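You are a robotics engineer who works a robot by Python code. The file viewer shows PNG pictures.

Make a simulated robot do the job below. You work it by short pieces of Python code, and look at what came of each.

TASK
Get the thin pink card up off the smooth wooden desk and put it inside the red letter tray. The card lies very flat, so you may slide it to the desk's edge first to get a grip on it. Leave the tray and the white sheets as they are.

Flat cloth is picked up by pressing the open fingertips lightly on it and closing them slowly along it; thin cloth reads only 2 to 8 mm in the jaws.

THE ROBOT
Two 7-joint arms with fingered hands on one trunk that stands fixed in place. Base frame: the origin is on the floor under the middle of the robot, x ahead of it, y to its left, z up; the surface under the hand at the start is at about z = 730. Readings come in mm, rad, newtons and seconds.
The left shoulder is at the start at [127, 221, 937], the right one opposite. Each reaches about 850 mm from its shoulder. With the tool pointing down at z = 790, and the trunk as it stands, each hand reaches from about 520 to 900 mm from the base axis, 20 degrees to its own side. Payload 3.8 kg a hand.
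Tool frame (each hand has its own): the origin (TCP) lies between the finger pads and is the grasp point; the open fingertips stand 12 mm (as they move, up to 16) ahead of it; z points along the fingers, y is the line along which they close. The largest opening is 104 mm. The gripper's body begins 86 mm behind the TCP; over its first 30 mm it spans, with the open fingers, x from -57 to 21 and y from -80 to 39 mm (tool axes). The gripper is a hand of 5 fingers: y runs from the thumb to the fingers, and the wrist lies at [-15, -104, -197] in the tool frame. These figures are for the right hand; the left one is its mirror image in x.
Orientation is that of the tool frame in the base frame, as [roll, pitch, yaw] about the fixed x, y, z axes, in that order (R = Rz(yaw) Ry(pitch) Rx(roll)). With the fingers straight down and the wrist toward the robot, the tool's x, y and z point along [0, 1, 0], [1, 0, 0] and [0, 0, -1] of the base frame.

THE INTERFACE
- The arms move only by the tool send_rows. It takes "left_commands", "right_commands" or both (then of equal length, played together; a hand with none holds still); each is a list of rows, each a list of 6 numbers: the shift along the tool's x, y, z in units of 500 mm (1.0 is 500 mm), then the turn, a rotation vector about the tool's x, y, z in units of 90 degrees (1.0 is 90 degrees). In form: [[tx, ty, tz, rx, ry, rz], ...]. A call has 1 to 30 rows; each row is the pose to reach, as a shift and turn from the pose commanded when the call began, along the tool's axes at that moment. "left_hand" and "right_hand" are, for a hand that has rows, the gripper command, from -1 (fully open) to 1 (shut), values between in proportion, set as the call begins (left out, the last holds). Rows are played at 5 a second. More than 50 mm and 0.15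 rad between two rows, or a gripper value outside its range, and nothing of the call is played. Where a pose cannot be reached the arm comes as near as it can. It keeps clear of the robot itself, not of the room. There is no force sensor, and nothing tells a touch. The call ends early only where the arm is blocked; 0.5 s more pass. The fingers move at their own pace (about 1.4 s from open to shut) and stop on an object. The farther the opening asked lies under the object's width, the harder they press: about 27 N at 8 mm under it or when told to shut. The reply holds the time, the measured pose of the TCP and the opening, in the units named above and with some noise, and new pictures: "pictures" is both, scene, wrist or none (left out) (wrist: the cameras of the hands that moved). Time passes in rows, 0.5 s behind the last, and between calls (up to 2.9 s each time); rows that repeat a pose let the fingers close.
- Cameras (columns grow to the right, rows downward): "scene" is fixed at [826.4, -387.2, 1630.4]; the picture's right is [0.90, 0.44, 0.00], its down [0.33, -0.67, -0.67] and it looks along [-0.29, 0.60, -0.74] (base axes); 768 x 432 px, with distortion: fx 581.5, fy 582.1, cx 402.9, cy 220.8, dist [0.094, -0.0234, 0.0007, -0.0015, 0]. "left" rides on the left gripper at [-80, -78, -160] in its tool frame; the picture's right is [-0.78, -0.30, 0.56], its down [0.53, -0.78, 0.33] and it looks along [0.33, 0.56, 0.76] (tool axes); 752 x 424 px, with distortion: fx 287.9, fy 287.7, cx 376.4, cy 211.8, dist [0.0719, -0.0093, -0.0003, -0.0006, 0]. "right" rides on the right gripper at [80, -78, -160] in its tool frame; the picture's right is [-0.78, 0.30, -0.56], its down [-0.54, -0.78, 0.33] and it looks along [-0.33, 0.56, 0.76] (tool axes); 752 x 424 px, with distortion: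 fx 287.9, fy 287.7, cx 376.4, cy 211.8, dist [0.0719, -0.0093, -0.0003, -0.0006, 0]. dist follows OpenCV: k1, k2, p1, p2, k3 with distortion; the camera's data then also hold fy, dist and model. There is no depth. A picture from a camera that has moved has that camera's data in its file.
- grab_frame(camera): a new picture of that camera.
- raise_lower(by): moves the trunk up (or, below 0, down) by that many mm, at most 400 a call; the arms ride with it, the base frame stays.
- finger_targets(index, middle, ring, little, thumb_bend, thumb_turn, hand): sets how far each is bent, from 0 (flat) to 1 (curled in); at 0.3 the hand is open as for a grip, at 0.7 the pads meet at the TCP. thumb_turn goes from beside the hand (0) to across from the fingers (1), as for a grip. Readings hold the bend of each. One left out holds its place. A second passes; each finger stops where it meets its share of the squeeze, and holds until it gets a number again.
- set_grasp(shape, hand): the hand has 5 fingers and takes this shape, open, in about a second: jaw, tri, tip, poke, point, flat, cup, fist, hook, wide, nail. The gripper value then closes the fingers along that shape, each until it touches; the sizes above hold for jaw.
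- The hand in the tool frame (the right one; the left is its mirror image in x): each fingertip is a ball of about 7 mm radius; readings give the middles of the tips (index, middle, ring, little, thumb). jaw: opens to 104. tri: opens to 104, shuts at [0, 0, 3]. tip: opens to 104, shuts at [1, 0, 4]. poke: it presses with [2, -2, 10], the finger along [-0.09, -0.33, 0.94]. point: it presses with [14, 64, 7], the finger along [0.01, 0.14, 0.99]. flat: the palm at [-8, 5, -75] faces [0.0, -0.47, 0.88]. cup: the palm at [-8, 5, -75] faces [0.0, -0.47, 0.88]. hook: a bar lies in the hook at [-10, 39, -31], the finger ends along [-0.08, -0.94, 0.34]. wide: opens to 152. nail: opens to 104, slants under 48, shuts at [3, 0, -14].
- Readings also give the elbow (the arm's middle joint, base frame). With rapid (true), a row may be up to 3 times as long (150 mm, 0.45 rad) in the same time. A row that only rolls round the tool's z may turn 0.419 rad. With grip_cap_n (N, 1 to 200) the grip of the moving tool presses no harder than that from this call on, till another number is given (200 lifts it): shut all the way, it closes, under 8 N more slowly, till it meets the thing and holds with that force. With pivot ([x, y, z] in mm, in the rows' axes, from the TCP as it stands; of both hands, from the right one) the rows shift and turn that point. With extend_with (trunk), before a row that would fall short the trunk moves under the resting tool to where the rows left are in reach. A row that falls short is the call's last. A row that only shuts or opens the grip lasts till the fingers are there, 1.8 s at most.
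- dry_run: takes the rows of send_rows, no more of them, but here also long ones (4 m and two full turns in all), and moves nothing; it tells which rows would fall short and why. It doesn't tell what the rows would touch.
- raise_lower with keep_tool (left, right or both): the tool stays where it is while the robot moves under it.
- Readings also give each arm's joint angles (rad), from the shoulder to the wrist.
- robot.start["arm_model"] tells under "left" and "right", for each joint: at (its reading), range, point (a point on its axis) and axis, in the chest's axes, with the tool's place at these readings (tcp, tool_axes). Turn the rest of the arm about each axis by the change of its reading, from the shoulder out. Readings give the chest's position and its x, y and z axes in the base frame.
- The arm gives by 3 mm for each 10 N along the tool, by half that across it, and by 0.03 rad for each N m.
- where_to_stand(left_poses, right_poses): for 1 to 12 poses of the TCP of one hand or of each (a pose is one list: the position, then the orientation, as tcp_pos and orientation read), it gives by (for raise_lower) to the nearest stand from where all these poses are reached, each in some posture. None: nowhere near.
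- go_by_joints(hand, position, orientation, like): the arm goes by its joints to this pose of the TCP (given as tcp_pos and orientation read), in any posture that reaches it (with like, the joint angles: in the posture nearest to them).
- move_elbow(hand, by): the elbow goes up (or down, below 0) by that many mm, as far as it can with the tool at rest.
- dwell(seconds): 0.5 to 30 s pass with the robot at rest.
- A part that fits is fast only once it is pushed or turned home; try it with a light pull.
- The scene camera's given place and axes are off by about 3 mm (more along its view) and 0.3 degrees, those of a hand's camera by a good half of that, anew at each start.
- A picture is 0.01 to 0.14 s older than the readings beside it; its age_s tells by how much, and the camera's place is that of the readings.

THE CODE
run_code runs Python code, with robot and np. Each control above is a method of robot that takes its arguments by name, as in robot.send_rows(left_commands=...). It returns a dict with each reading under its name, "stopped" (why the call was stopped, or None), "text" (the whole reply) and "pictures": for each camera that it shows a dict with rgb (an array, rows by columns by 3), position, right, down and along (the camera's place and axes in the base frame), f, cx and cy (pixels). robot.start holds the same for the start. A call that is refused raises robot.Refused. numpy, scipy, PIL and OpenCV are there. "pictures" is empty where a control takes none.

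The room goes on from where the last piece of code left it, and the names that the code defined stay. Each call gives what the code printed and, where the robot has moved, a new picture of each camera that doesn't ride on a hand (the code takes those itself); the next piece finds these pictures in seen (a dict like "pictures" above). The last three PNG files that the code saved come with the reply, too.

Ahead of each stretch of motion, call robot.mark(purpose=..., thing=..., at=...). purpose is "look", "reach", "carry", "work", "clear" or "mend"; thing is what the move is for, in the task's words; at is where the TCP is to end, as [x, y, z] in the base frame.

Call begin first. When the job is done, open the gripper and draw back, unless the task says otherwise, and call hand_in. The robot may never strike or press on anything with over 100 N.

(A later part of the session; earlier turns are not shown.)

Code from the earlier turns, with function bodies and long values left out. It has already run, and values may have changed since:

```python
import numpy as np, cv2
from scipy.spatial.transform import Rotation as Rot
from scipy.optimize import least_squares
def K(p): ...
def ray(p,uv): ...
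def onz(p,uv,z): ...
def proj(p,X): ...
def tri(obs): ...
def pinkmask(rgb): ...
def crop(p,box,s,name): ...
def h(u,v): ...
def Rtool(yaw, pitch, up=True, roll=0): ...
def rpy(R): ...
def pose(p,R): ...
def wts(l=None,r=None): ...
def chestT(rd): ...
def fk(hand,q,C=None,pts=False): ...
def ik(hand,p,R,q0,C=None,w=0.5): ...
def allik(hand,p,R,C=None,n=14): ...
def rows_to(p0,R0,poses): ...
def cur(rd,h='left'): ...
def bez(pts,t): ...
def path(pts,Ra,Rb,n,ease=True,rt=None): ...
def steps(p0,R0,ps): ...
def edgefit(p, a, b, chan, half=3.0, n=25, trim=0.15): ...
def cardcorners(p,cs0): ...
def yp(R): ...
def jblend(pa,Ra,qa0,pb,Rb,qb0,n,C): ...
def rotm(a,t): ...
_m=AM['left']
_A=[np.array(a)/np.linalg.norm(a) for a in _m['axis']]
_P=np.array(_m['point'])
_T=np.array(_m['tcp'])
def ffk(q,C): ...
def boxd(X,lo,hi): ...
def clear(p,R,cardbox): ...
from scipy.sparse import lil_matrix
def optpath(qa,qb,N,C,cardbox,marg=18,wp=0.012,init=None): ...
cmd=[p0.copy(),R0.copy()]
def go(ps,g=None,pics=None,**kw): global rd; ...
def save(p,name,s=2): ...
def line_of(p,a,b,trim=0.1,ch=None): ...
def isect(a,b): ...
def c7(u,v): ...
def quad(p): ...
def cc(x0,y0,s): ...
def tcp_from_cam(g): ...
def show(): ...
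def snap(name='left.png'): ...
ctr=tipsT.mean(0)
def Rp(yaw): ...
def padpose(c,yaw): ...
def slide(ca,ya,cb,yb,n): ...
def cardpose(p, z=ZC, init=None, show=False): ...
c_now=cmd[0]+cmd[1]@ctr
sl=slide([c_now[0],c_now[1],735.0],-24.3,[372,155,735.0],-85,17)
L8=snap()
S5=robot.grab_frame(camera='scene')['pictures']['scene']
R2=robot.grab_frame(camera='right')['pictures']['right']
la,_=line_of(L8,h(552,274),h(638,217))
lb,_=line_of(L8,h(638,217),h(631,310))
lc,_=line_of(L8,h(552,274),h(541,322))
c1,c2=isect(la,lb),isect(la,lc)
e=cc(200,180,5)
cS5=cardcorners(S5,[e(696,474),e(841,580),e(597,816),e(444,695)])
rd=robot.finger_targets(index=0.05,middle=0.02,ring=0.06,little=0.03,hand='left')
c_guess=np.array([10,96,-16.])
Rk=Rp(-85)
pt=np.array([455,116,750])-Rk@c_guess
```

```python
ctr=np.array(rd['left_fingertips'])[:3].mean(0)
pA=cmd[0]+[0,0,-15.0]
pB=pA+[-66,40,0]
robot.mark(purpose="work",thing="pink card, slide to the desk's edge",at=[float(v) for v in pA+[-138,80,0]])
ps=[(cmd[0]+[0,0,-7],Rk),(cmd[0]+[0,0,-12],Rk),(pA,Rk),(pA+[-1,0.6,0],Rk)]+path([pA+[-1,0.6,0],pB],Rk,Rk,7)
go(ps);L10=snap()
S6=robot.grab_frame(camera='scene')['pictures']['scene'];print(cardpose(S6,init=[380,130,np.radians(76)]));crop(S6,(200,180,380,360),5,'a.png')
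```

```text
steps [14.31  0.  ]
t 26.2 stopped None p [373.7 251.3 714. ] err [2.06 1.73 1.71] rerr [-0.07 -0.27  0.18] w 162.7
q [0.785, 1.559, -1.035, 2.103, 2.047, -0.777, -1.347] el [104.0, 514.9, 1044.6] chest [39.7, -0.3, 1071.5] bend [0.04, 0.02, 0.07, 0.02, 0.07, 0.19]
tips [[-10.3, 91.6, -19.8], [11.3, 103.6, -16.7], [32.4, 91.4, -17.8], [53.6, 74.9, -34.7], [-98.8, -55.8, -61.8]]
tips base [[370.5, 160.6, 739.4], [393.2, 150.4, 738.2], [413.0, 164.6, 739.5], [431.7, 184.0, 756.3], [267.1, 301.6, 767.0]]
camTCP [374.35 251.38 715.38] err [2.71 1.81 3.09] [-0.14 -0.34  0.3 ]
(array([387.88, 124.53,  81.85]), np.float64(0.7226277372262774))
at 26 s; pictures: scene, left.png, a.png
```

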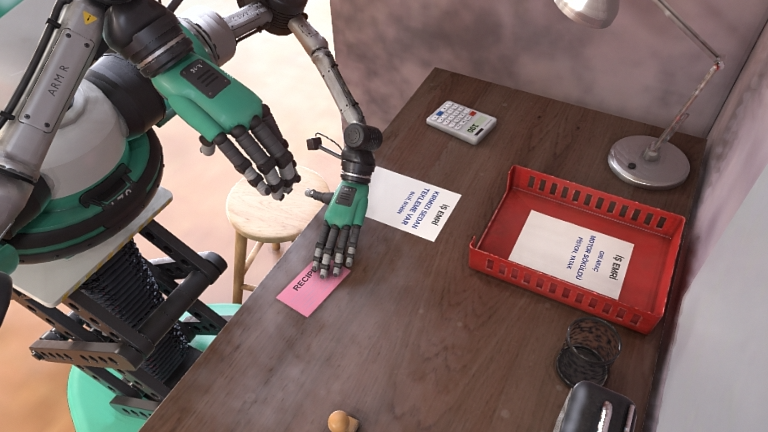

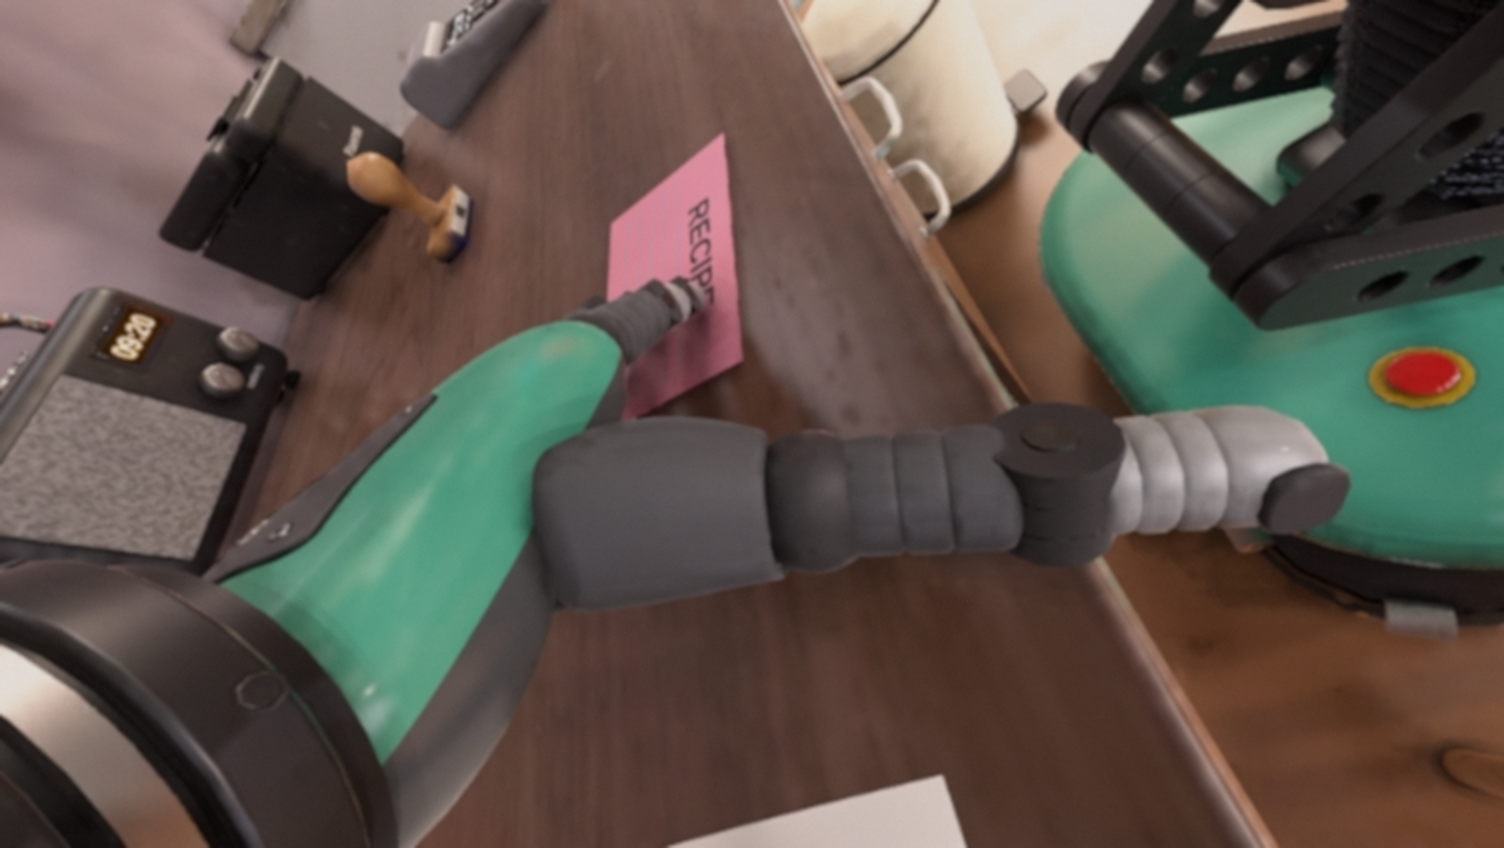

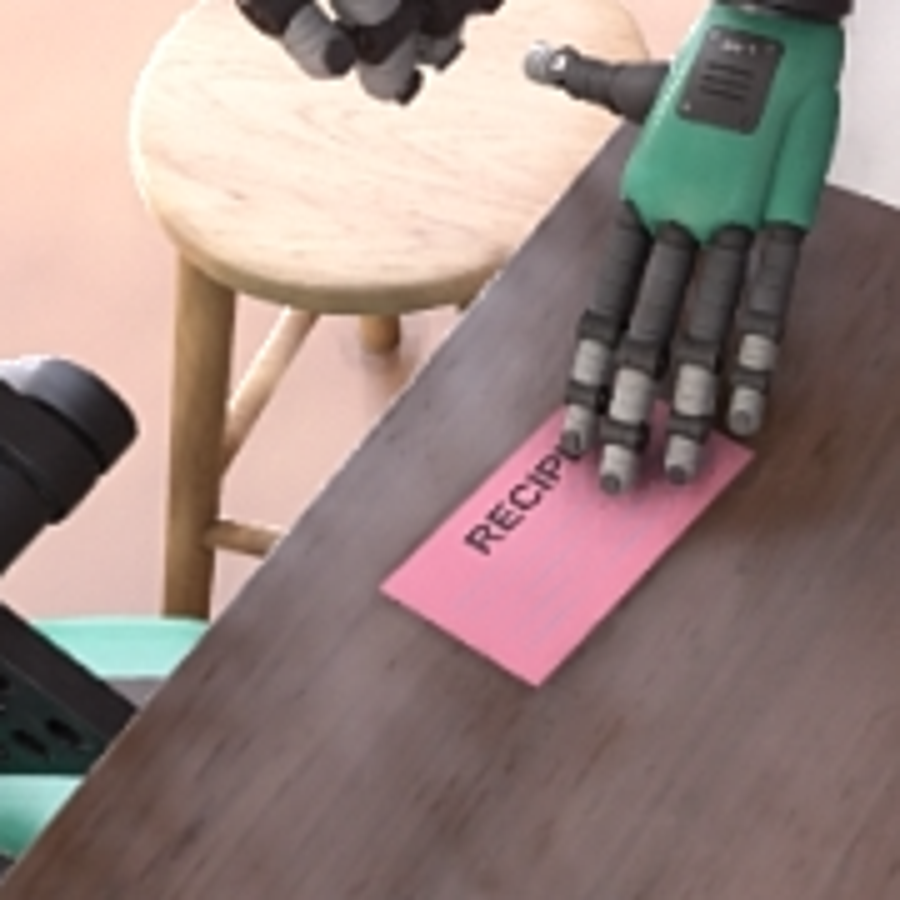

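```python
pC=cmd[0]+[-76,28,0.7]
ps=path([cmd[0]+[0,0,0.7],pC],Rk,Rk,6)
print(robot.dry_run(left_commands=rows_to(*cmd,ps))['text'])
go(ps);L11=snap()
S7=robot.grab_frame(camera='scene')['pictures']['scene'];print(cardpose(S7,init=[325,145,np.radians(86)]));crop(S7,(200,160,380,340),5,'a.png')
```

```text
every row is in reach
left fingertips at the last pose, as now bent (base frame): [[293.0, 188.0, 738.0], [317.0, 179.0, 737.0], [337.0, 193.0, 737.0], [354.0, 212.0, 755.0], [191.0, 330.0, 767.0]]
steps [17.4  0. ]
t 27.9 stopped None p [297.5 280.4 714. ] err [1.86 2.83 1.01] rerr [-0.03 -0.15  0.13] w 162.5
q [0.745, 1.847, -1.189, 2.272, 2.285, -0.632, -1.66] el [61.7, 509.5, 1114.4] chest [39.8, -0.3, 1071.5] bend [0.05, 0.02, 0.06, 0.02, 0.07, 0.19]
tips [[-10.5, 90.8, -19.2], [11.2, 103.6, -17.7], [31.7, 91.4, -16.8], [53.6, 74.9, -34.7], [-98.8, -55.8, -61.8]]
tips base [[294.0, 190.4, 738.7], [316.8, 179.5, 739.1], [336.2, 193.5, 738.3], [355.5, 213.0, 756.1], [191.1, 330.7, 767.2]]
camTCP [296.72 280.22 713.88] err [1.08 2.65 0.89] [ 0.02 -0.18  0.36]
(array([313.94, 151.61,  80.97]), np.float64(0.6492537313432836))
at 28 s; pictures: scene, left.png, a.png
```

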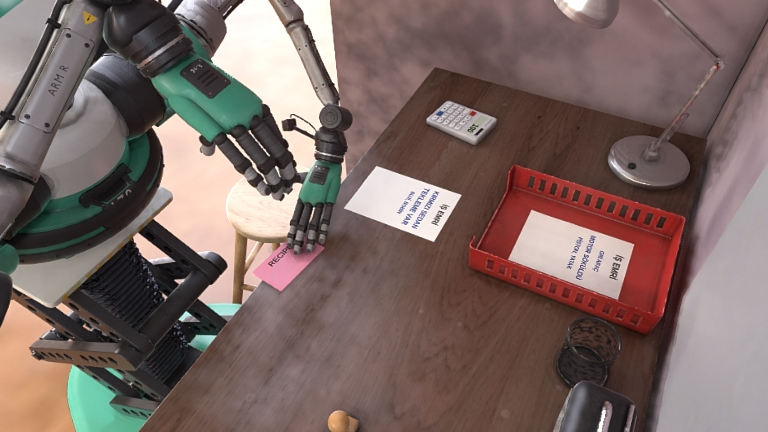

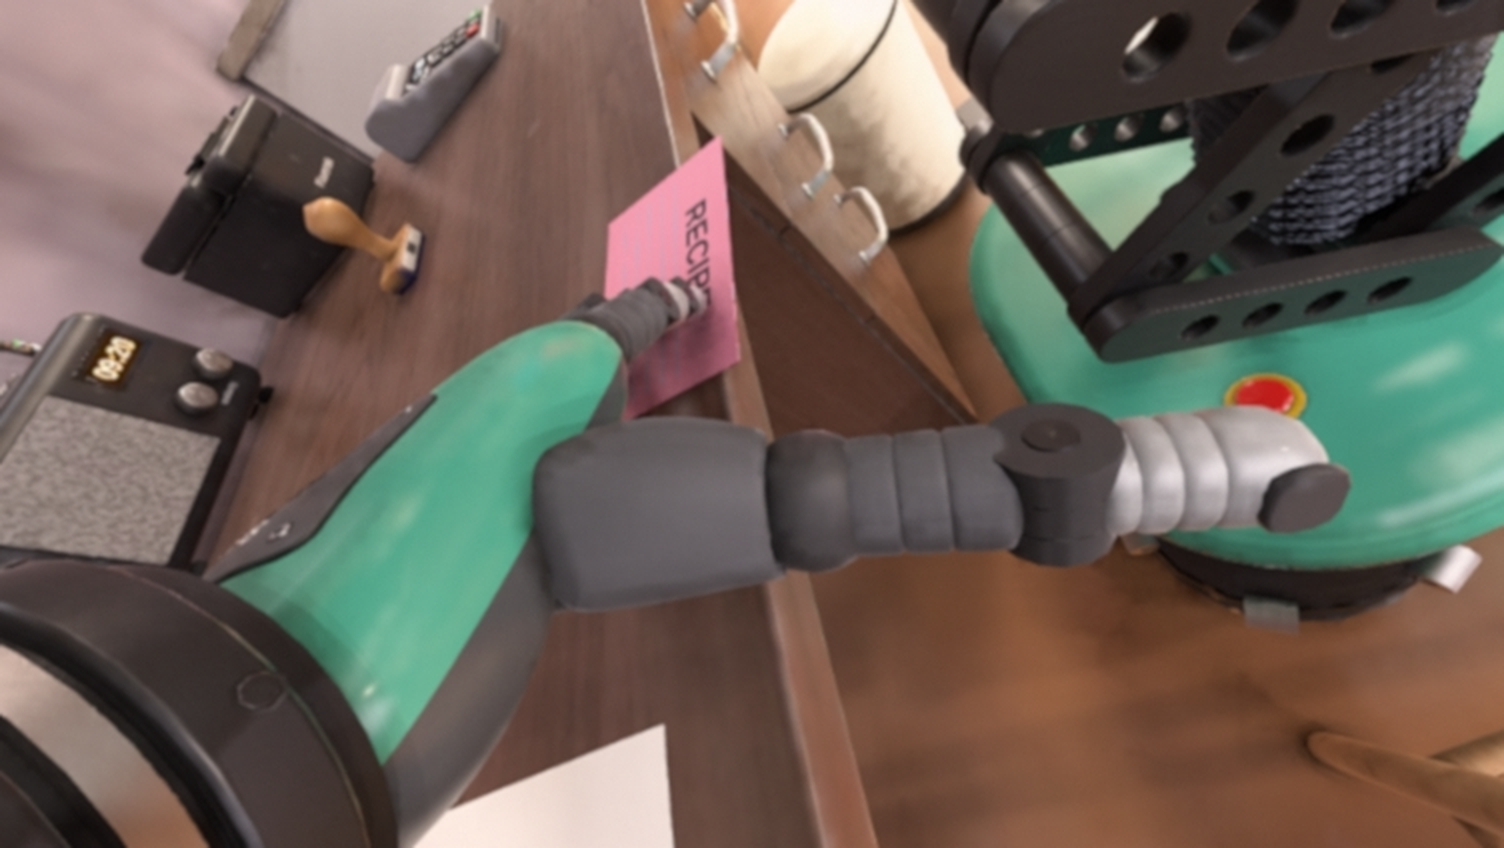

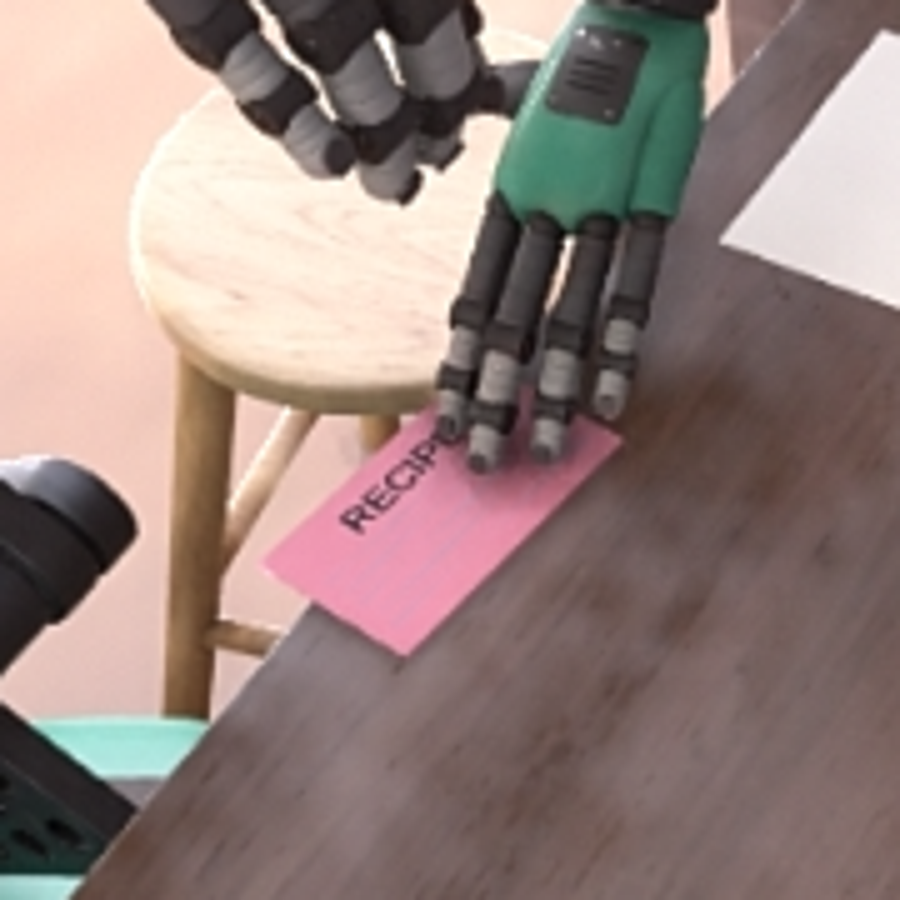

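```python
R3=robot.grab_frame(camera='right')['pictures']['right']
crop(L11,(290,50,400,230),6,'a.png');crop(R3,(60,290,220,424),6,'b.png')
la,_=line_of(L11,h(609,223),h(721,136));lb,_=line_of(L11,h(721,136),h(739,360));lc,_=line_of(L11,h(739,360),h(640,413));ld,_=line_of(L11,h(609,223),h(605,290))
print([onz(L11,u,732.3) for u in (isect(la,lb),isect(lb,lc),isect(la,ld))])
print('edge L',[onz(L11,h(*u),730.5) for u in [(644,10),(677,160),(729,400),(770,600),(820,845)]])
print('edge L outer',[onz(L11,h(*u),730.5) for u in [(647,10),(680,160),(733,400),(776,600),(826,845)]])
e=cc(200,160,5)
print('S',[onz(S7,e(*u),732.3) for u in [(262,566),(404,658),(625,439),(314,601),(80,895),(600,220)]])
```

```text
[array([262.43,  95.92, 732.3 ]), array([280.45, 223.91, 732.3 ]), array([339.55,  84.63, 732.3 ])]
edge L [array([291.07, -92.74, 730.5 ]), array([290.34,  81.99, 730.5 ]), array([289.87, 235.24, 730.5 ]), array([290.27, 307.18, 730.5 ]), array([290.5 , 361.68, 730.5 ])]
edge L outer [array([288.79, -88.5 , 730.5 ]), array([288.61,  84.09, 730.5 ]), array([288.24, 236.28, 730.5 ]), array([288.32, 307.88, 730.5 ]), array([288.96, 361.91, 730.5 ])]
S [array([269.18,  94.37, 732.3 ]), array([341.95,  82.14, 732.3 ]), array([360.55, 208.63, 732.3 ]), array([296.59,  89.3 , 732.3 ]), array([298.31, -49.38, 732.3 ]), array([288.04, 307.66, 732.3 ])]
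at 28 s; pictures: a.png, b.png
```

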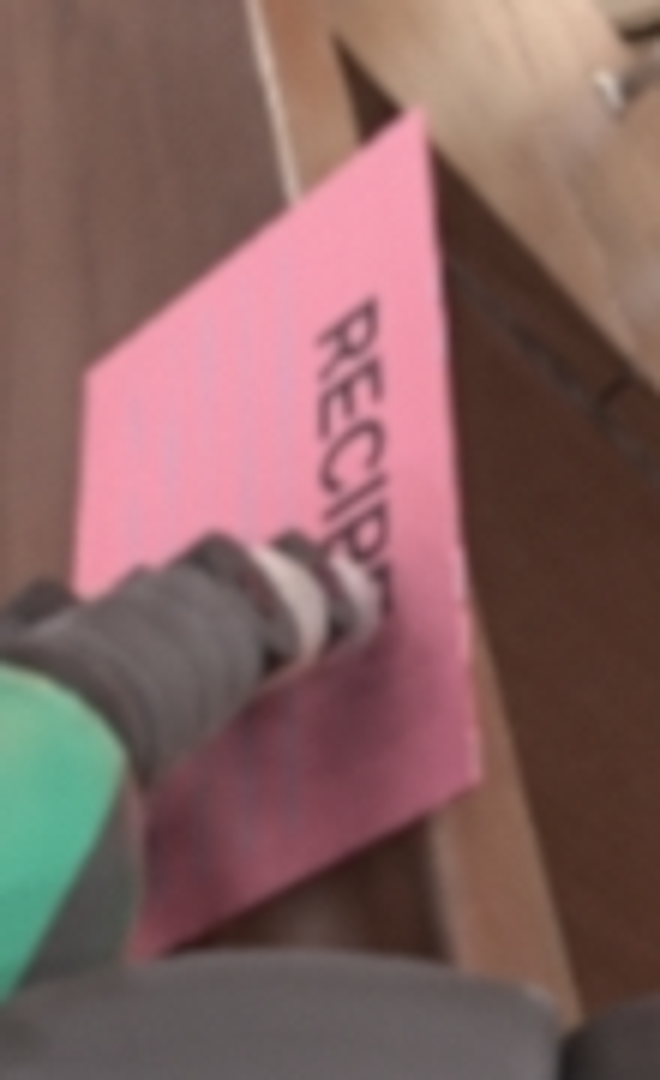

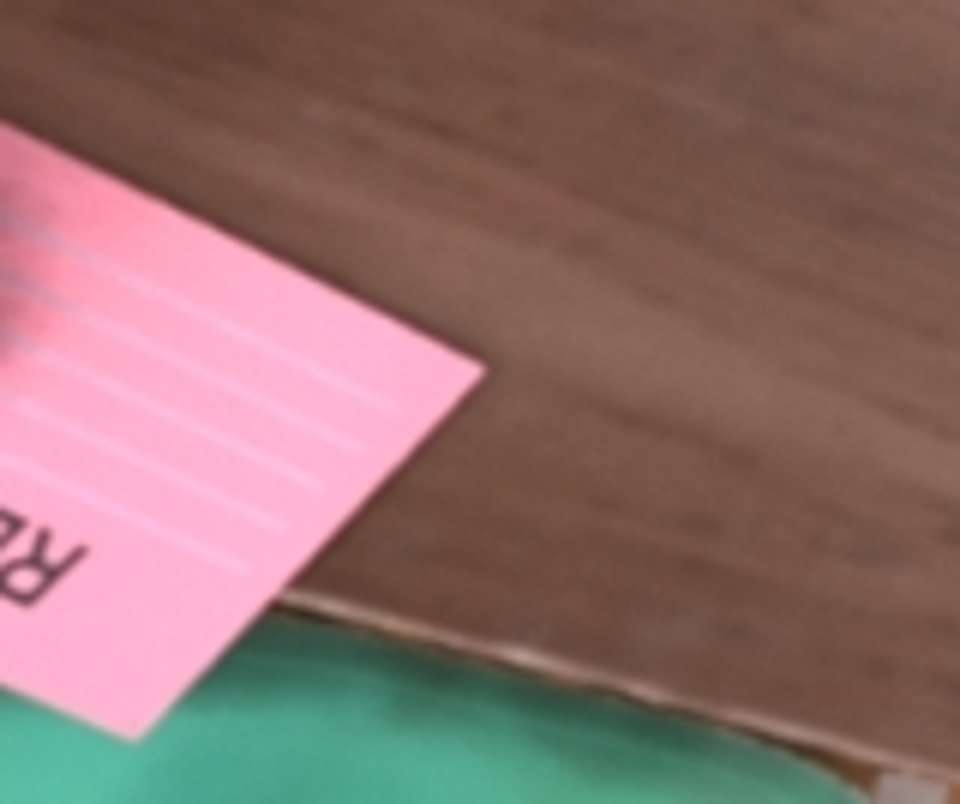

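```python
c0=cmd[0]+cmd[1]@ctr
ps=slide(c0,-85,c0+[-5,0,0],-95,4)
pe,Re=ps[-1]
print(robot.dry_run(left_commands=rows_to(*cmd,ps+[(pe+[0,0,45],Re)]))['text'])
ps+=[(pe+[0,0,dz],Re) for dz in (0.5,5,17,32,42)]
go(ps);L12=snap()
S8=robot.grab_frame(camera='scene')['pictures']['scene'];print(cardpose(S8,init=[304,152,np.radians(74)]));crop(S8,(200,160,380,340),5,'a.png')
```

```text
every row is in reach
left fingertips at the last pose, as now bent (base frame): [[289.0, 193.0, 782.0], [309.0, 178.0, 782.0], [331.0, 189.0, 782.0], [353.0, 205.0, 800.0], [212.0, 350.0, 812.0]]
steps [15.    0.05]
t 30.2 stopped None p [308.4 280.5 754.6] err [ 1.32  1.26 -0.39] rerr [ 0.24 -0.11  0.06] w 162.3
q [0.806, 1.838, -1.07, 2.246, 2.288, -0.876, -1.672] el [61.7, 509.5, 1114.4] chest [39.8, -0.2, 1071.5] bend [0.05, 0.02, 0.06, 0.02, 0.07, 0.19]
tips [[-11.2, 90.8, -18.9], [11.1, 102.9, -16.5], [31.7, 91.4, -16.8], [53.6, 74.9, -34.7], [-98.8, -55.8, -61.8]]
tips base [[288.5, 192.4, 778.5], [309.8, 178.3, 777.9], [331.3, 188.0, 778.4], [353.8, 203.7, 796.3], [212.4, 348.4, 808.2]]
camTCP [308.99 282.16 754.64] err [ 1.91  2.92 -0.35] [ 0.17 -0.28  0.06]
(array([309.18, 151.58,  81.08]), np.float64(0.785234899328859))
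at 30 s; pictures: scene, left.png, a.png
```

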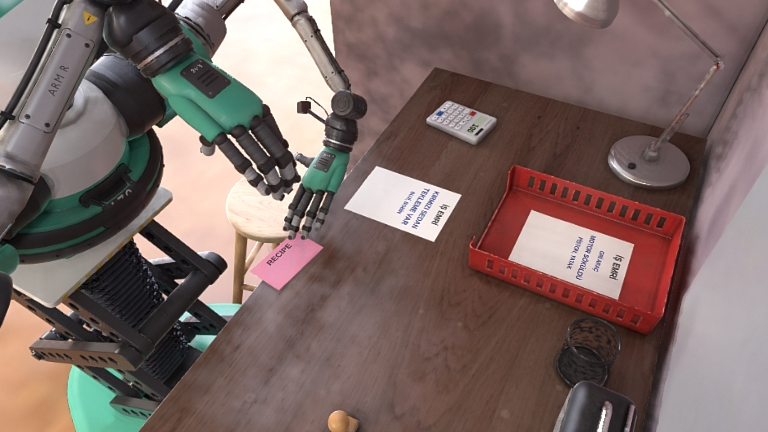

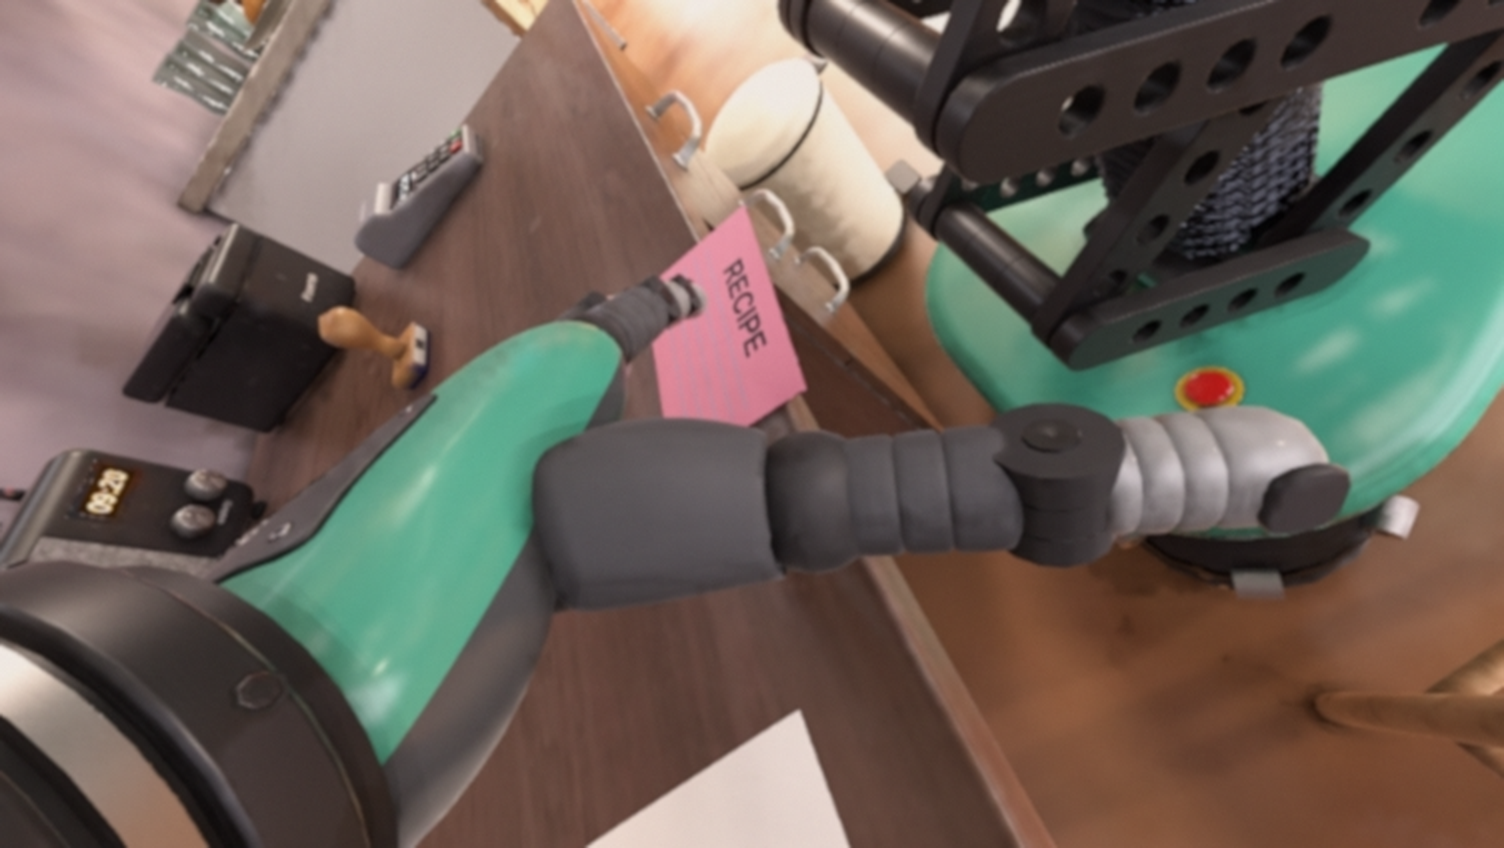

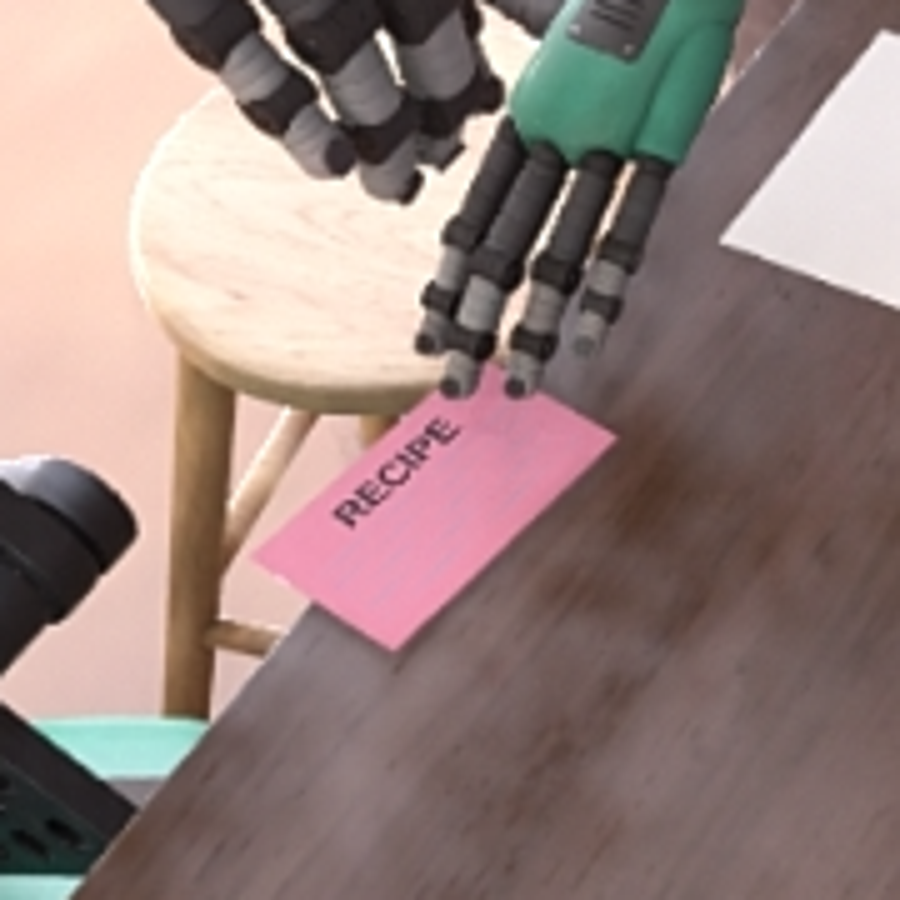

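```python
C1=chestT(rd)
la,_=line_of(L12,h(668,270),h(744,206));lb,_=line_of(L12,h(744,206),h(806,389));lc,_=line_of(L12,h(806,389),h(752,425))
print([onz(L12,u,732.3) for u in (isect(la,lb),isect(lb,lc))],[onz(L12,h(*u),730.5) for u in [(662,170),(880,580),(1030,845)]])
HP=np.array([[-6,28,5,9],[11,28,5,9],[28,29,1,9],[43,29,-12,8],[0,-28,4,9],[0,-45,3,9],[-43,-75,-13,9],[-87,-62,-42,9],[0,-45,-35,13],[5,-50,-70,20],[57,-80,-110,0],[-21,-80,-110,0],[57,0,-75,0],[15,-104,-197,55],[-80,-78,-160,30]],float)
Rg=Rtool(-38,2);pG=np.array([272,120,732.]);pPre=pG-55*Rg[:,2]
qa,_=ik('left',cmd[0]+[0,-6,14],cmd[1],np.array(rd['left_joint angles']),C1,w=.05)
qb,e=ik('left',pPre,Rg,np.array([-0.6,1.0,-0.5,1.78,0.45,1.6,-0.15]),C1,w=.05);print(qa,qb,e)
cb=(np.array([257,83,727]),np.array([355,225,733]))
Q=optpath(qa,qb,18,C1,cb,marg=22,wp=0.014)
tr=[(cmd[0]+[0,-6,14],cmd[1])]
for q in Q:
    p,R,el=ffk(q,C1);tr.append((p,R));print(q,p.round(),yp(R),el.round(),clear(p,R,cb).min().round(),clear(p,R,cb).argmin())
print(steps(*cmd,tr))
print(robot.dry_run(left_commands=rows_to(*cmd,tr+[(pG,Rg),(pG+[0,0,40],Rg)]))['text'])
```

```text
[array([258.02,  96.8 , 732.3 ]), array([278.27, 223.93, 732.3 ])] [array([290.52,  -2.95, 730.5 ]), array([289.98, 306.27, 730.5 ]), array([288.21, 377.7 , 730.5 ])]
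[ 0.82  1.85 -1.04  2.28  2.29 -0.89 -1.63] [-0.52  0.9  -0.59  1.81  0.34  1.49 -0.17] 1.6622871978442808e-05
[ 0.77  1.88 -1.    2.33  2.21 -0.75 -1.34] [317. 273. 768.] [-84.  89.] [  59.  506. 1127.] 25.0 1
[ 0.71  1.92 -0.96  2.36  2.12 -0.61 -1.06] [326. 272. 767.] [164.  88.] [  59.  504. 1138.] 23.0 1
[ 0.65  1.95 -0.92  2.39  2.02 -0.47 -0.77] [336. 272. 767.] [-167.   86.] [  61.  501. 1149.] 22.0 1
[ 0.58  1.99 -0.89  2.41  1.93 -0.33 -0.49] [345. 271. 766.] [-133.   84.] [  64.  497. 1160.] 22.0 1
[ 0.5   2.02 -0.87  2.42  1.83 -0.18 -0.2 ] [354. 271. 766.] [-110.   80.] [  69.  493. 1171.] 22.0 1
[ 0.42  2.06 -0.86  2.42  1.71 -0.03  0.08] [362. 270. 766.] [-96.  75.] [  77.  489. 1180.] 22.0 5
[ 0.32  2.1  -0.87  2.42  1.55  0.18  0.32] [365. 268. 769.] [-84.  68.] [  88.  484. 1192.] 22.0 5
[ 0.23  2.15 -0.9   2.42  1.38  0.42  0.43] [353. 262. 773.] [-77.  63.] [  99.  477. 1203.] 22.0 5
[ 0.15  2.19 -0.93  2.42  1.26  0.59  0.45] [333. 255. 776.] [-77.  60.] [ 110.  473. 1209.] 22.0 5
[ 0.06  2.18 -0.96  2.4   1.15  0.75  0.44] [312. 248. 776.] [-77.  56.] [ 122.  474. 1204.] 22.0 5
[-0.02  2.15 -0.97  2.35  1.04  0.9   0.43] [292. 241. 775.] [-78.  51.] [ 131.  479. 1191.] 27.0 4
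[-0.11  2.1  -0.96  2.3   0.94  1.04  0.41] [270. 235. 775.] [-80.  45.] [ 137.  486. 1174.] 22.0 4
[-0.2   1.97 -0.95  2.24  0.87  1.16  0.37] [251. 223. 771.] [-79.  37.] [ 133.  499. 1137.] 22.0 4
[-0.28  1.78 -0.9   2.15  0.78  1.25  0.28] [243. 208. 763.] [-74.  30.] [ 114.  511. 1087.] 22.0 4
[-0.35  1.58 -0.82  2.06  0.67  1.32  0.18] [238. 194. 755.] [-67.  22.] [  84.  513. 1035.] 22.0 4
[-0.42  1.36 -0.75  1.97  0.57  1.39  0.07] [234. 180. 747.] [-59.  15.] [ 46. 502. 985.] 22.0 4
[-0.47  1.13 -0.67  1.88  0.46  1.44 -0.05] [231. 167. 741.] [-49.   8.] [  4. 478. 941.] 22.0 4
[-0.52  0.9  -0.59  1.81  0.34  1.49 -0.17] [229. 154. 734.] [-38.   2.] [-39. 439. 905.] 22.0 2
(np.float64(23.398766238747886), 0.24468159109096052)
left hand would fall short: row 15, 16, 17, 18, 19, 20, 21 (row 15: joint 3, 5 at its end (1 is at the shoulder); short by 16.0 mm and 0.157 rad; another posture of the arm reaches the last pose; with extend_with the robot looks for a place from which the rows are in reach)
left fingertips at the last pose, as now bent (base frame): [[254.0, 123.0, 864.0], [269.0, 139.0, 876.0], [282.0, 156.0, 864.0], [280.0, 184.0, 848.0], [162.0, 83.0, 718.0]]
at 30 s; pictures: scene
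```

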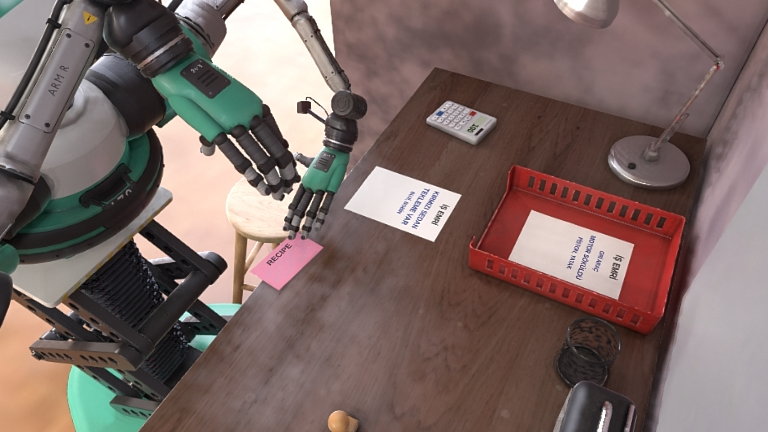

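```python
def ffkJ(q,C):
    R=np.eye(3);t=np.zeros(3);ax=[];pt=[]
    for i in range(7):
        ax.append(R@_A[i]);pt.append(R@_P[i]+t)
        Ri=rotm(_A[i],q[i]-_m['at'][i]);t=R@(_P[i]-Ri@_P[i])+t;R=R@Ri
    p=R@_T+t;ax=np.array(ax);pt=np.array(pt)
    return np.vstack([np.cross(ax,p-pt).T/300,ax.T])
def nullv(q,C):
    J=ffkJ(q,C);n=np.array([(-1)**i*np.linalg.det(np.delete(J,i,1)) for i in range(7)]);return n/np.linalg.norm(n)
def optpath2(qa,pb,Rb,qb0,N,C,clr,marg=22,wp=0.014,init=None,wn=4,nfev=120):
    rg=np.array(_m['range']);Q0=np.linspace(qa,qb0,N+1)[1:] if init is None else init
    def f(x):
        Q=np.vstack([qa,x.reshape(-1,7)]);F=[ffk(q,C) for q in Q];o=[]
        for i in range(N):
            dq=Q[i+1]-Q[i]
            o.append(np.r_[dq,wp*(F[i+1][0]-F[i][0]),0.1*np.minimum(clr(F[i+1][0],F[i+1][1])-marg,0)*(i<N-1),0.02*min(F[i+1][2][1]-400,0),wn*nullv((Q[i]+Q[i+1])/2,C)@dq])
        o.append(np.r_[0.5*(F[-1][0]-pb),60*Rot.from_matrix(F[-1][1]@Rb.T).as_rotvec()])
        return np.concatenate(o)
    m=(len(f(Q0.ravel()))-6)//N;sp=lil_matrix((N*m+6,N*7))
    for i in range(N): sp[i*m:(i+1)*m,max(0,i-1)*7:(i+1)*7]=1
    sp[-6:,-7:]=1
    lo=np.tile(rg[:,0]+.09,N);hi=np.tile(rg[:,1]-.09,N)
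    s=least_squares(f,np.clip(Q0.ravel(),lo+1e-4,hi-1e-4),bounds=(lo,hi),jac_sparsity=sp,max_nfev=nfev,tr_solver='lsmr',tr_options=dict(maxiter=2000,atol=1e-9,btol=1e-9))
    print('cost',s.cost,s.nfev)
    return s.x.reshape(-1,7)
import time;t0=time.time()
qb0=np.array([-0.3,1.2,-0.95,1.81,0.6,1.6,-0.4])
Q=optpath2(qa,pPre,Rg,qb0,14,C1,lambda p,R:clear(p,R,cb),wp=0.008,nfev=80);print(time.time()-t0)
tr=[(cmd[0]+[0,-6,14],cmd[1])]
for q in Q:
    p,R,el=ffk(q,C1);tr.append((p,R));print(q,p.round(),yp(R),el.round(),clear(p,R,cb).min().round(),clear(p,R,cb).argmin())
print(steps(*cmd,tr))
print(robot.dry_run(left_commands=rows_to(*cmd,tr+[(pG,Rg),(pG+[0,0,40],Rg)]))['text'])
```

```text
cost 1.1371634755638187 80
17.07073664665222
[ 0.79  1.94 -1.02  2.36  2.12 -0.65 -1.44] [333. 295. 768.] [26. 79.] [  48.  502. 1141.] 22.0 0
[ 0.73  2.02 -1.01  2.41  1.93 -0.4  -1.26] [358. 317. 770.] [33. 69.] [  43.  494. 1162.] 22.0 0
[ 0.63  2.08 -1.02  2.42  1.69 -0.13 -1.09] [379. 338. 770.] [31. 60.] [  47.  488. 1180.] 22.0 0
[ 0.48  2.17 -1.05  2.42  1.39  0.19 -0.98] [378. 351. 770.] [23. 50.] [  60.  477. 1204.] 22.0 0
[ 0.34  2.27 -1.1   2.42  1.08  0.48 -0.96] [349. 345. 774.] [10. 44.] [  76.  462. 1229.] 22.0 6
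[ 0.23  2.32 -1.17  2.4   0.88  0.73 -0.9 ] [309. 331. 777.] [-3. 43.] [  92.  453. 1241.] 22.0 6
[ 0.14  2.23 -1.25  2.35  0.79  0.94 -0.8 ] [266. 308. 765.] [-17.  45.] [ 104.  469. 1217.] 22.0 5
[ 0.07  2.07 -1.23  2.24  0.68  1.07 -0.74] [253. 286. 753.] [-29.  41.] [ 108.  490. 1174.] 22.0 5
[ 0.03  1.91 -1.21  2.14  0.6   1.19 -0.68] [243. 264. 745.] [-37.  34.] [ 103.  506. 1128.] 22.0 0
[ 0.01  1.73 -1.21  2.05  0.57  1.3  -0.62] [236. 242. 738.] [-41.  27.] [  93.  513. 1079.] 22.0 1
[-0.01  1.58 -1.22  1.99  0.57  1.39 -0.57] [230. 220. 732.] [-43.  21.] [  81.  513. 1034.] 22.0 1
[-0.02  1.42 -1.22  1.93  0.59  1.47 -0.52] [230. 198. 732.] [-42.  15.] [ 70. 506. 991.] 22.0 1
[-0.02  1.27 -1.23  1.87  0.6   1.55 -0.48] [230. 176. 733.] [-41.   8.] [ 58. 491. 949.] 23.0 1
[-0.02  1.11 -1.24  1.81  0.62  1.63 -0.43] [229. 154. 734.] [-38.   2.] [ 46. 470. 910.] 22.0 2
(np.float64(50.113417053566934), 0.2642301844385844)
left hand would fall short: row 11, 12, 13, 14, 15, 16, 17 (row 11: joint 3, 5, 7 at its end (1 is at the shoulder); short by 17.0 mm and 0.14 rad; another posture of the arm reaches the last pose; with extend_with the robot looks for a place from which the rows are in reach)
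left fingertips at the last pose, as now bent (base frame): [[254.0, 123.0, 864.0], [269.0, 139.0, 876.0], [282.0, 156.0, 864.0], [280.0, 184.0, 848.0], [162.0, 83.0, 718.0]]
at 30 s; pictures: scene
```

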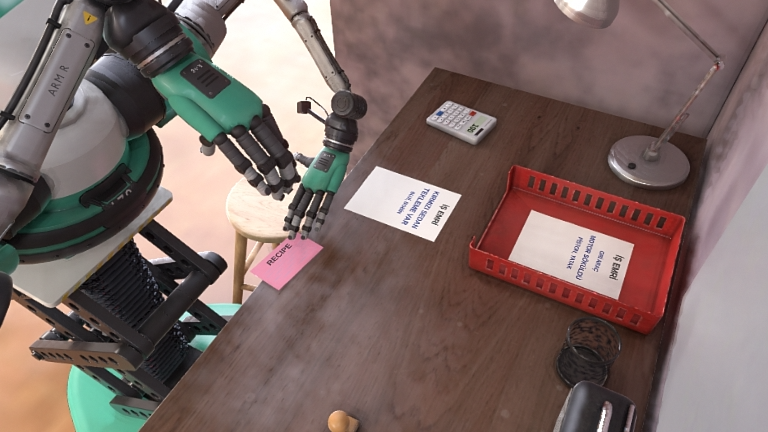

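```python
def optpath3(qa,pb,Rb,Q0,C,clr,elz,marg=22,wp=0.014,nfev=60,q4max=2.40,we=0.01):
    rg=np.array(_m['range']);N=len(Q0)
    def f(x):
        Q=np.vstack([qa,x.reshape(-1,7)]);F=[ffk(q,C) for q in Q];o=[]
        for i in range(N):
            dq=Q[i+1]-Q[i]
            o.append(np.r_[dq,wp*(F[i+1][0]-F[i][0]),0.1*np.minimum(clr(F[i+1][0],F[i+1][1])-marg,0)*(i<N-1),we*(F[i+1][2][2]-elz[i])])
        o.append(np.r_[0.5*(F[-1][0]-pb),60*Rot.from_matrix(F[-1][1]@Rb.T).as_rotvec()])
        return np.concatenate(o)
    m=(len(f(Q0.ravel()))-6)//N;sp=lil_matrix((N*m+6,N*7))
    for i in range(N): sp[i*m:(i+1)*m,max(0,i-1)*7:(i+1)*7]=1
    sp[-6:,-7:]=1
    hi=rg[:,1]-.09;hi[3]=q4max
    lo=np.tile(rg[:,0]+.09,N);hi=np.tile(hi,N)
    s=least_squares(f,np.clip(Q0.ravel(),lo+1e-4,hi-1e-4),bounds=(lo,hi),jac_sparsity=sp,max_nfev=nfev,tr_solver='lsmr',tr_options=dict(maxiter=2000,atol=1e-9,btol=1e-9))
    return s.x.reshape(-1,7)
cands={}
for zmid in (1080,1030,980):
    N=16;elz=np.interp(np.arange(1,N+1),[0,7,N],[1114,zmid,915])
    Q=optpath3(qa,pPre,Rg,np.linspace(qa,qb,N+1)[1:],C1,lambda p,R:clear(p,R,cb),elz,wp=0.012)
    tr=[(cmd[0]+[0,-6,14],cmd[1])]+[ffk(q,C1)[:2] for q in Q]
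    d=robot.dry_run(left_commands=rows_to(*cmd,tr+[(pG,Rg),(pG+[0,0,40],Rg)]))['text'].split('\n')[0];print(zmid,d);cands[zmid]=Q
    for q in Q:
        p,R,el=ffk(q,C1);print('  ',q,p.round(),yp(R),el.round(),clear(p,R,cb).min().round())
```

```text
1080 left hand would fall short: row 7, 8, 9, 10, 11, 12, 13, 14, 15, 16, 17, 18, 19 (row 7: joint 3, 5 at its end (1 is at the shoulder); short by 14.0 mm and 0.105 rad; another posture of the arm reaches the last pose; with extend_with the robot looks for a place from which the rows are in reach)
   [ 0.77  1.81 -0.98  2.29  2.2  -0.74 -1.27] [333. 258. 768.] [-98.  87.] [  70.  510. 1109.] 23.0
   [ 0.72  1.78 -0.92  2.3   2.08 -0.58 -0.91] [359. 243. 768.] [-108.   84.] [  77.  511. 1103.] 23.0
   [ 0.65  1.76 -0.89  2.33  1.93 -0.38 -0.55] [384. 226. 769.] [-90.  79.] [  83.  512. 1099.] 22.0
   [ 0.55  1.76 -0.87  2.36  1.7  -0.12 -0.22] [404. 209. 775.] [-70.  71.] [  86.  512. 1100.] 22.0
   [ 0.4   1.77 -0.9   2.36  1.33  0.3   0.05] [409. 193. 785.] [-57.  56.] [  91.  512. 1100.] 22.0
   [ 0.27  1.79 -0.89  2.32  1.02  0.57  0.26] [383. 181. 792.] [-62.  47.] [  96.  511. 1103.] 19.0
   [ 0.07  1.69 -1.05  2.36  0.49  0.28 -0.79] [245. 178. 660.] [-27.  51.] [  94.  514. 1070.] 19.0
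   [ 0.    1.64 -1.05  2.23  0.34  0.51 -0.91] [237. 181. 655.] [-33.  39.] [  91.  514. 1054.] 22.0
   [-0.06  1.59 -1.    2.13  0.19  0.69 -0.95] [232. 177. 659.] [-40.  29.] [  87.  513. 1038.] 22.0
   [-0.12  1.52 -0.92  2.05  0.08  0.84 -0.94] [228. 171. 667.] [-45.  22.] [  82.  511. 1021.] 22.0
   [-0.18  1.46 -0.86  2.    0.09  0.95 -0.84] [227. 164. 674.] [-46.  20.] [  74.  509. 1005.] 26.0
   [-0.23  1.39 -0.82  1.96  0.12  1.06 -0.73] [225. 157. 683.] [-47.  18.] [ 63. 505. 988.] 22.0
   [-0.28  1.32 -0.78  1.92  0.15  1.17 -0.64] [220. 152. 695.] [-48.  15.] [ 50. 499. 972.] 22.0
   [-0.33  1.24 -0.75  1.89  0.22  1.3  -0.54] [222. 150. 713.] [-46.  11.] [ 33. 490. 954.] 22.0
   [-0.38  1.13 -0.74  1.85  0.32  1.41 -0.4 ] [225. 151. 724.] [-43.   7.] [ 12. 476. 933.] 22.0
   [-0.41  0.98 -0.75  1.81  0.44  1.53 -0.26] [229. 154. 734.] [-38.   2.] [-14. 452. 907.] 22.0
1030 left hand would fall short: row 17, 18, 19 (row 17: the arm would meet the robot's body; short by 10.0 mm and 0.227 rad; another posture of the arm reaches the last pose; with extend_with the robot looks for a place from which the rows are in reach)
   [ 0.8   1.79 -1.01  2.33  2.16 -0.7  -1.13] [327. 238. 769.] [-119.   84.] [  70.  511. 1104.] 23.0
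   [ 0.76  1.75 -1.    2.37  2.02 -0.5  -0.64] [345. 204. 771.] [-117.   76.] [  78.  513. 1094.] 22.0
   [ 0.68  1.72 -1.01  2.4   1.86 -0.25 -0.15] [362. 172. 773.] [-103.   63.] [  85.  513. 1085.] 22.0
   [ 0.54  1.67 -1.05  2.4   1.64  0.11  0.29] [374. 144. 774.] [-89.  45.] [  92.  514. 1068.] 21.0
   [ 0.32  1.64 -1.18  2.4   1.3   0.65  0.49] [330. 131. 780.] [-78.  27.] [  90.  514. 1055.] 22.0
   [ 0.14  1.62 -1.26  2.4   1.12  0.92  0.46] [268. 126. 784.] [-76.  20.] [  86.  514. 1048.] 22.0
   [-0.06  1.55 -1.37  2.39  1.12  1.09  0.58] [200. 126. 770.] [-74.  12.] [  73.  512. 1028.] 21.0
   [-0.11  1.51 -1.33  2.33  1.05  1.15  0.47] [196. 129. 765.] [-72.  14.] [  69.  511. 1017.] 22.0
   [-0.16  1.46 -1.29  2.28  0.98  1.22  0.36] [193. 132. 762.] [-69.  15.] [  62.  508. 1004.] 22.0
   [-0.19  1.41 -1.25  2.21  0.91  1.29  0.24] [192. 135. 760.] [-65.  15.] [ 55. 505. 992.] 22.0
   [-0.21  1.36 -1.21  2.15  0.83  1.35  0.12] [195. 138. 757.] [-61.  14.] [ 49. 501. 979.] 22.0
   [-0.21  1.31 -1.17  2.08  0.76  1.4   0.02] [201. 141. 753.] [-57.  13.] [ 44. 496. 966.] 22.0
   [-0.22  1.26 -1.12  2.01  0.7   1.44 -0.08] [208. 144. 748.] [-52.  12.] [ 38. 491. 953.] 22.0
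   [-0.22  1.2  -1.08  1.95  0.65  1.48 -0.17] [215. 148. 742.] [-48.   9.] [ 33. 484. 940.] 22.0
   [-0.22  1.14 -1.04  1.88  0.6   1.52 -0.26] [222. 151. 737.] [-43.   7.] [ 27. 476. 926.] 22.0
   [-0.22  1.07 -1.    1.81  0.54  1.58 -0.36] [229. 154. 734.] [-38.   2.] [ 19. 464. 909.] 22.0
980 left hand would fall short: row 14, 15, 16, 17, 18 (row 14: the arm would meet the robot's body; short by 12.0 mm and 0.122 rad; another posture of the arm reaches the last pose; with extend_with the robot looks for a place from which the rows are in reach)
   [ 0.79  1.76 -1.    2.32  2.19 -0.76 -1.22] [321. 232. 770.] [-118.   83.] [  75.  512. 1097.] 25.0
   [ 0.75  1.69 -0.96  2.35  2.09 -0.61 -0.81] [335. 191. 772.] [-122.   76.] [  88.  514. 1080.] 22.0
   [ 0.68  1.63 -0.94  2.38  1.97 -0.42 -0.42] [347. 151. 774.] [-114.   65.] [  97.  514. 1063.] 22.0
   [ 0.57  1.57 -0.96  2.4   1.82 -0.16 -0.05] [357. 115. 775.] [-102.   51.] [ 102.  513. 1045.] 22.0
   [ 0.42  1.5  -1.02  2.4   1.58  0.2   0.25] [357.  87. 777.] [-89.  36.] [ 101.  510. 1019.] 22.0
   [ 0.27  1.45 -1.07  2.4   1.34  0.48  0.32] [331.  74. 781.] [-82.  27.] [  94.  508. 1001.] 22.0
   [ 0.14  1.37 -1.12  2.34  1.12  0.72  0.34] [300.  67. 779.] [-77.  20.] [ 82. 502. 977.] 22.0
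   [ 0.05  1.34 -1.13  2.29  0.96  0.85  0.31] [272.  69. 775.] [-75.  18.] [ 73. 499. 968.] 22.0
   [-0.02  1.32 -1.12  2.23  0.81  0.97  0.23] [251.  76. 769.] [-72.  17.] [ 64. 497. 963.] 22.0
   [-0.08  1.29 -1.08  2.17  0.71  1.07  0.15] [242.  87. 763.] [-68.  16.] [ 57. 494. 958.] 22.0
   [-0.13  1.26 -1.05  2.11  0.66  1.16  0.06] [238.  97. 757.] [-63.  15.] [ 50. 491. 951.] 22.0
   [-0.18  1.23 -1.01  2.05  0.61  1.24 -0.02] [235. 108. 752.] [-58.  13.] [ 42. 487. 944.] 22.0
   [-0.22  1.19 -0.98  1.99  0.58  1.32 -0.1 ] [233. 120. 747.] [-54.  11.] [ 34. 483. 937.] 22.0
   [-0.25  1.15 -0.95  1.94  0.55  1.4  -0.17] [231. 131. 742.] [-49.   8.] [ 26. 477. 929.] 22.0
   [-0.27  1.1  -0.93  1.88  0.52  1.47 -0.25] [230. 143. 738.] [-44.   6.] [ 18. 471. 921.] 23.0
   [-0.3   1.04 -0.9   1.81  0.5   1.56 -0.32] [229. 154. 734.] [-38.   2.] [  7. 460. 908.] 22.0
at 30 s; pictures: scene
```

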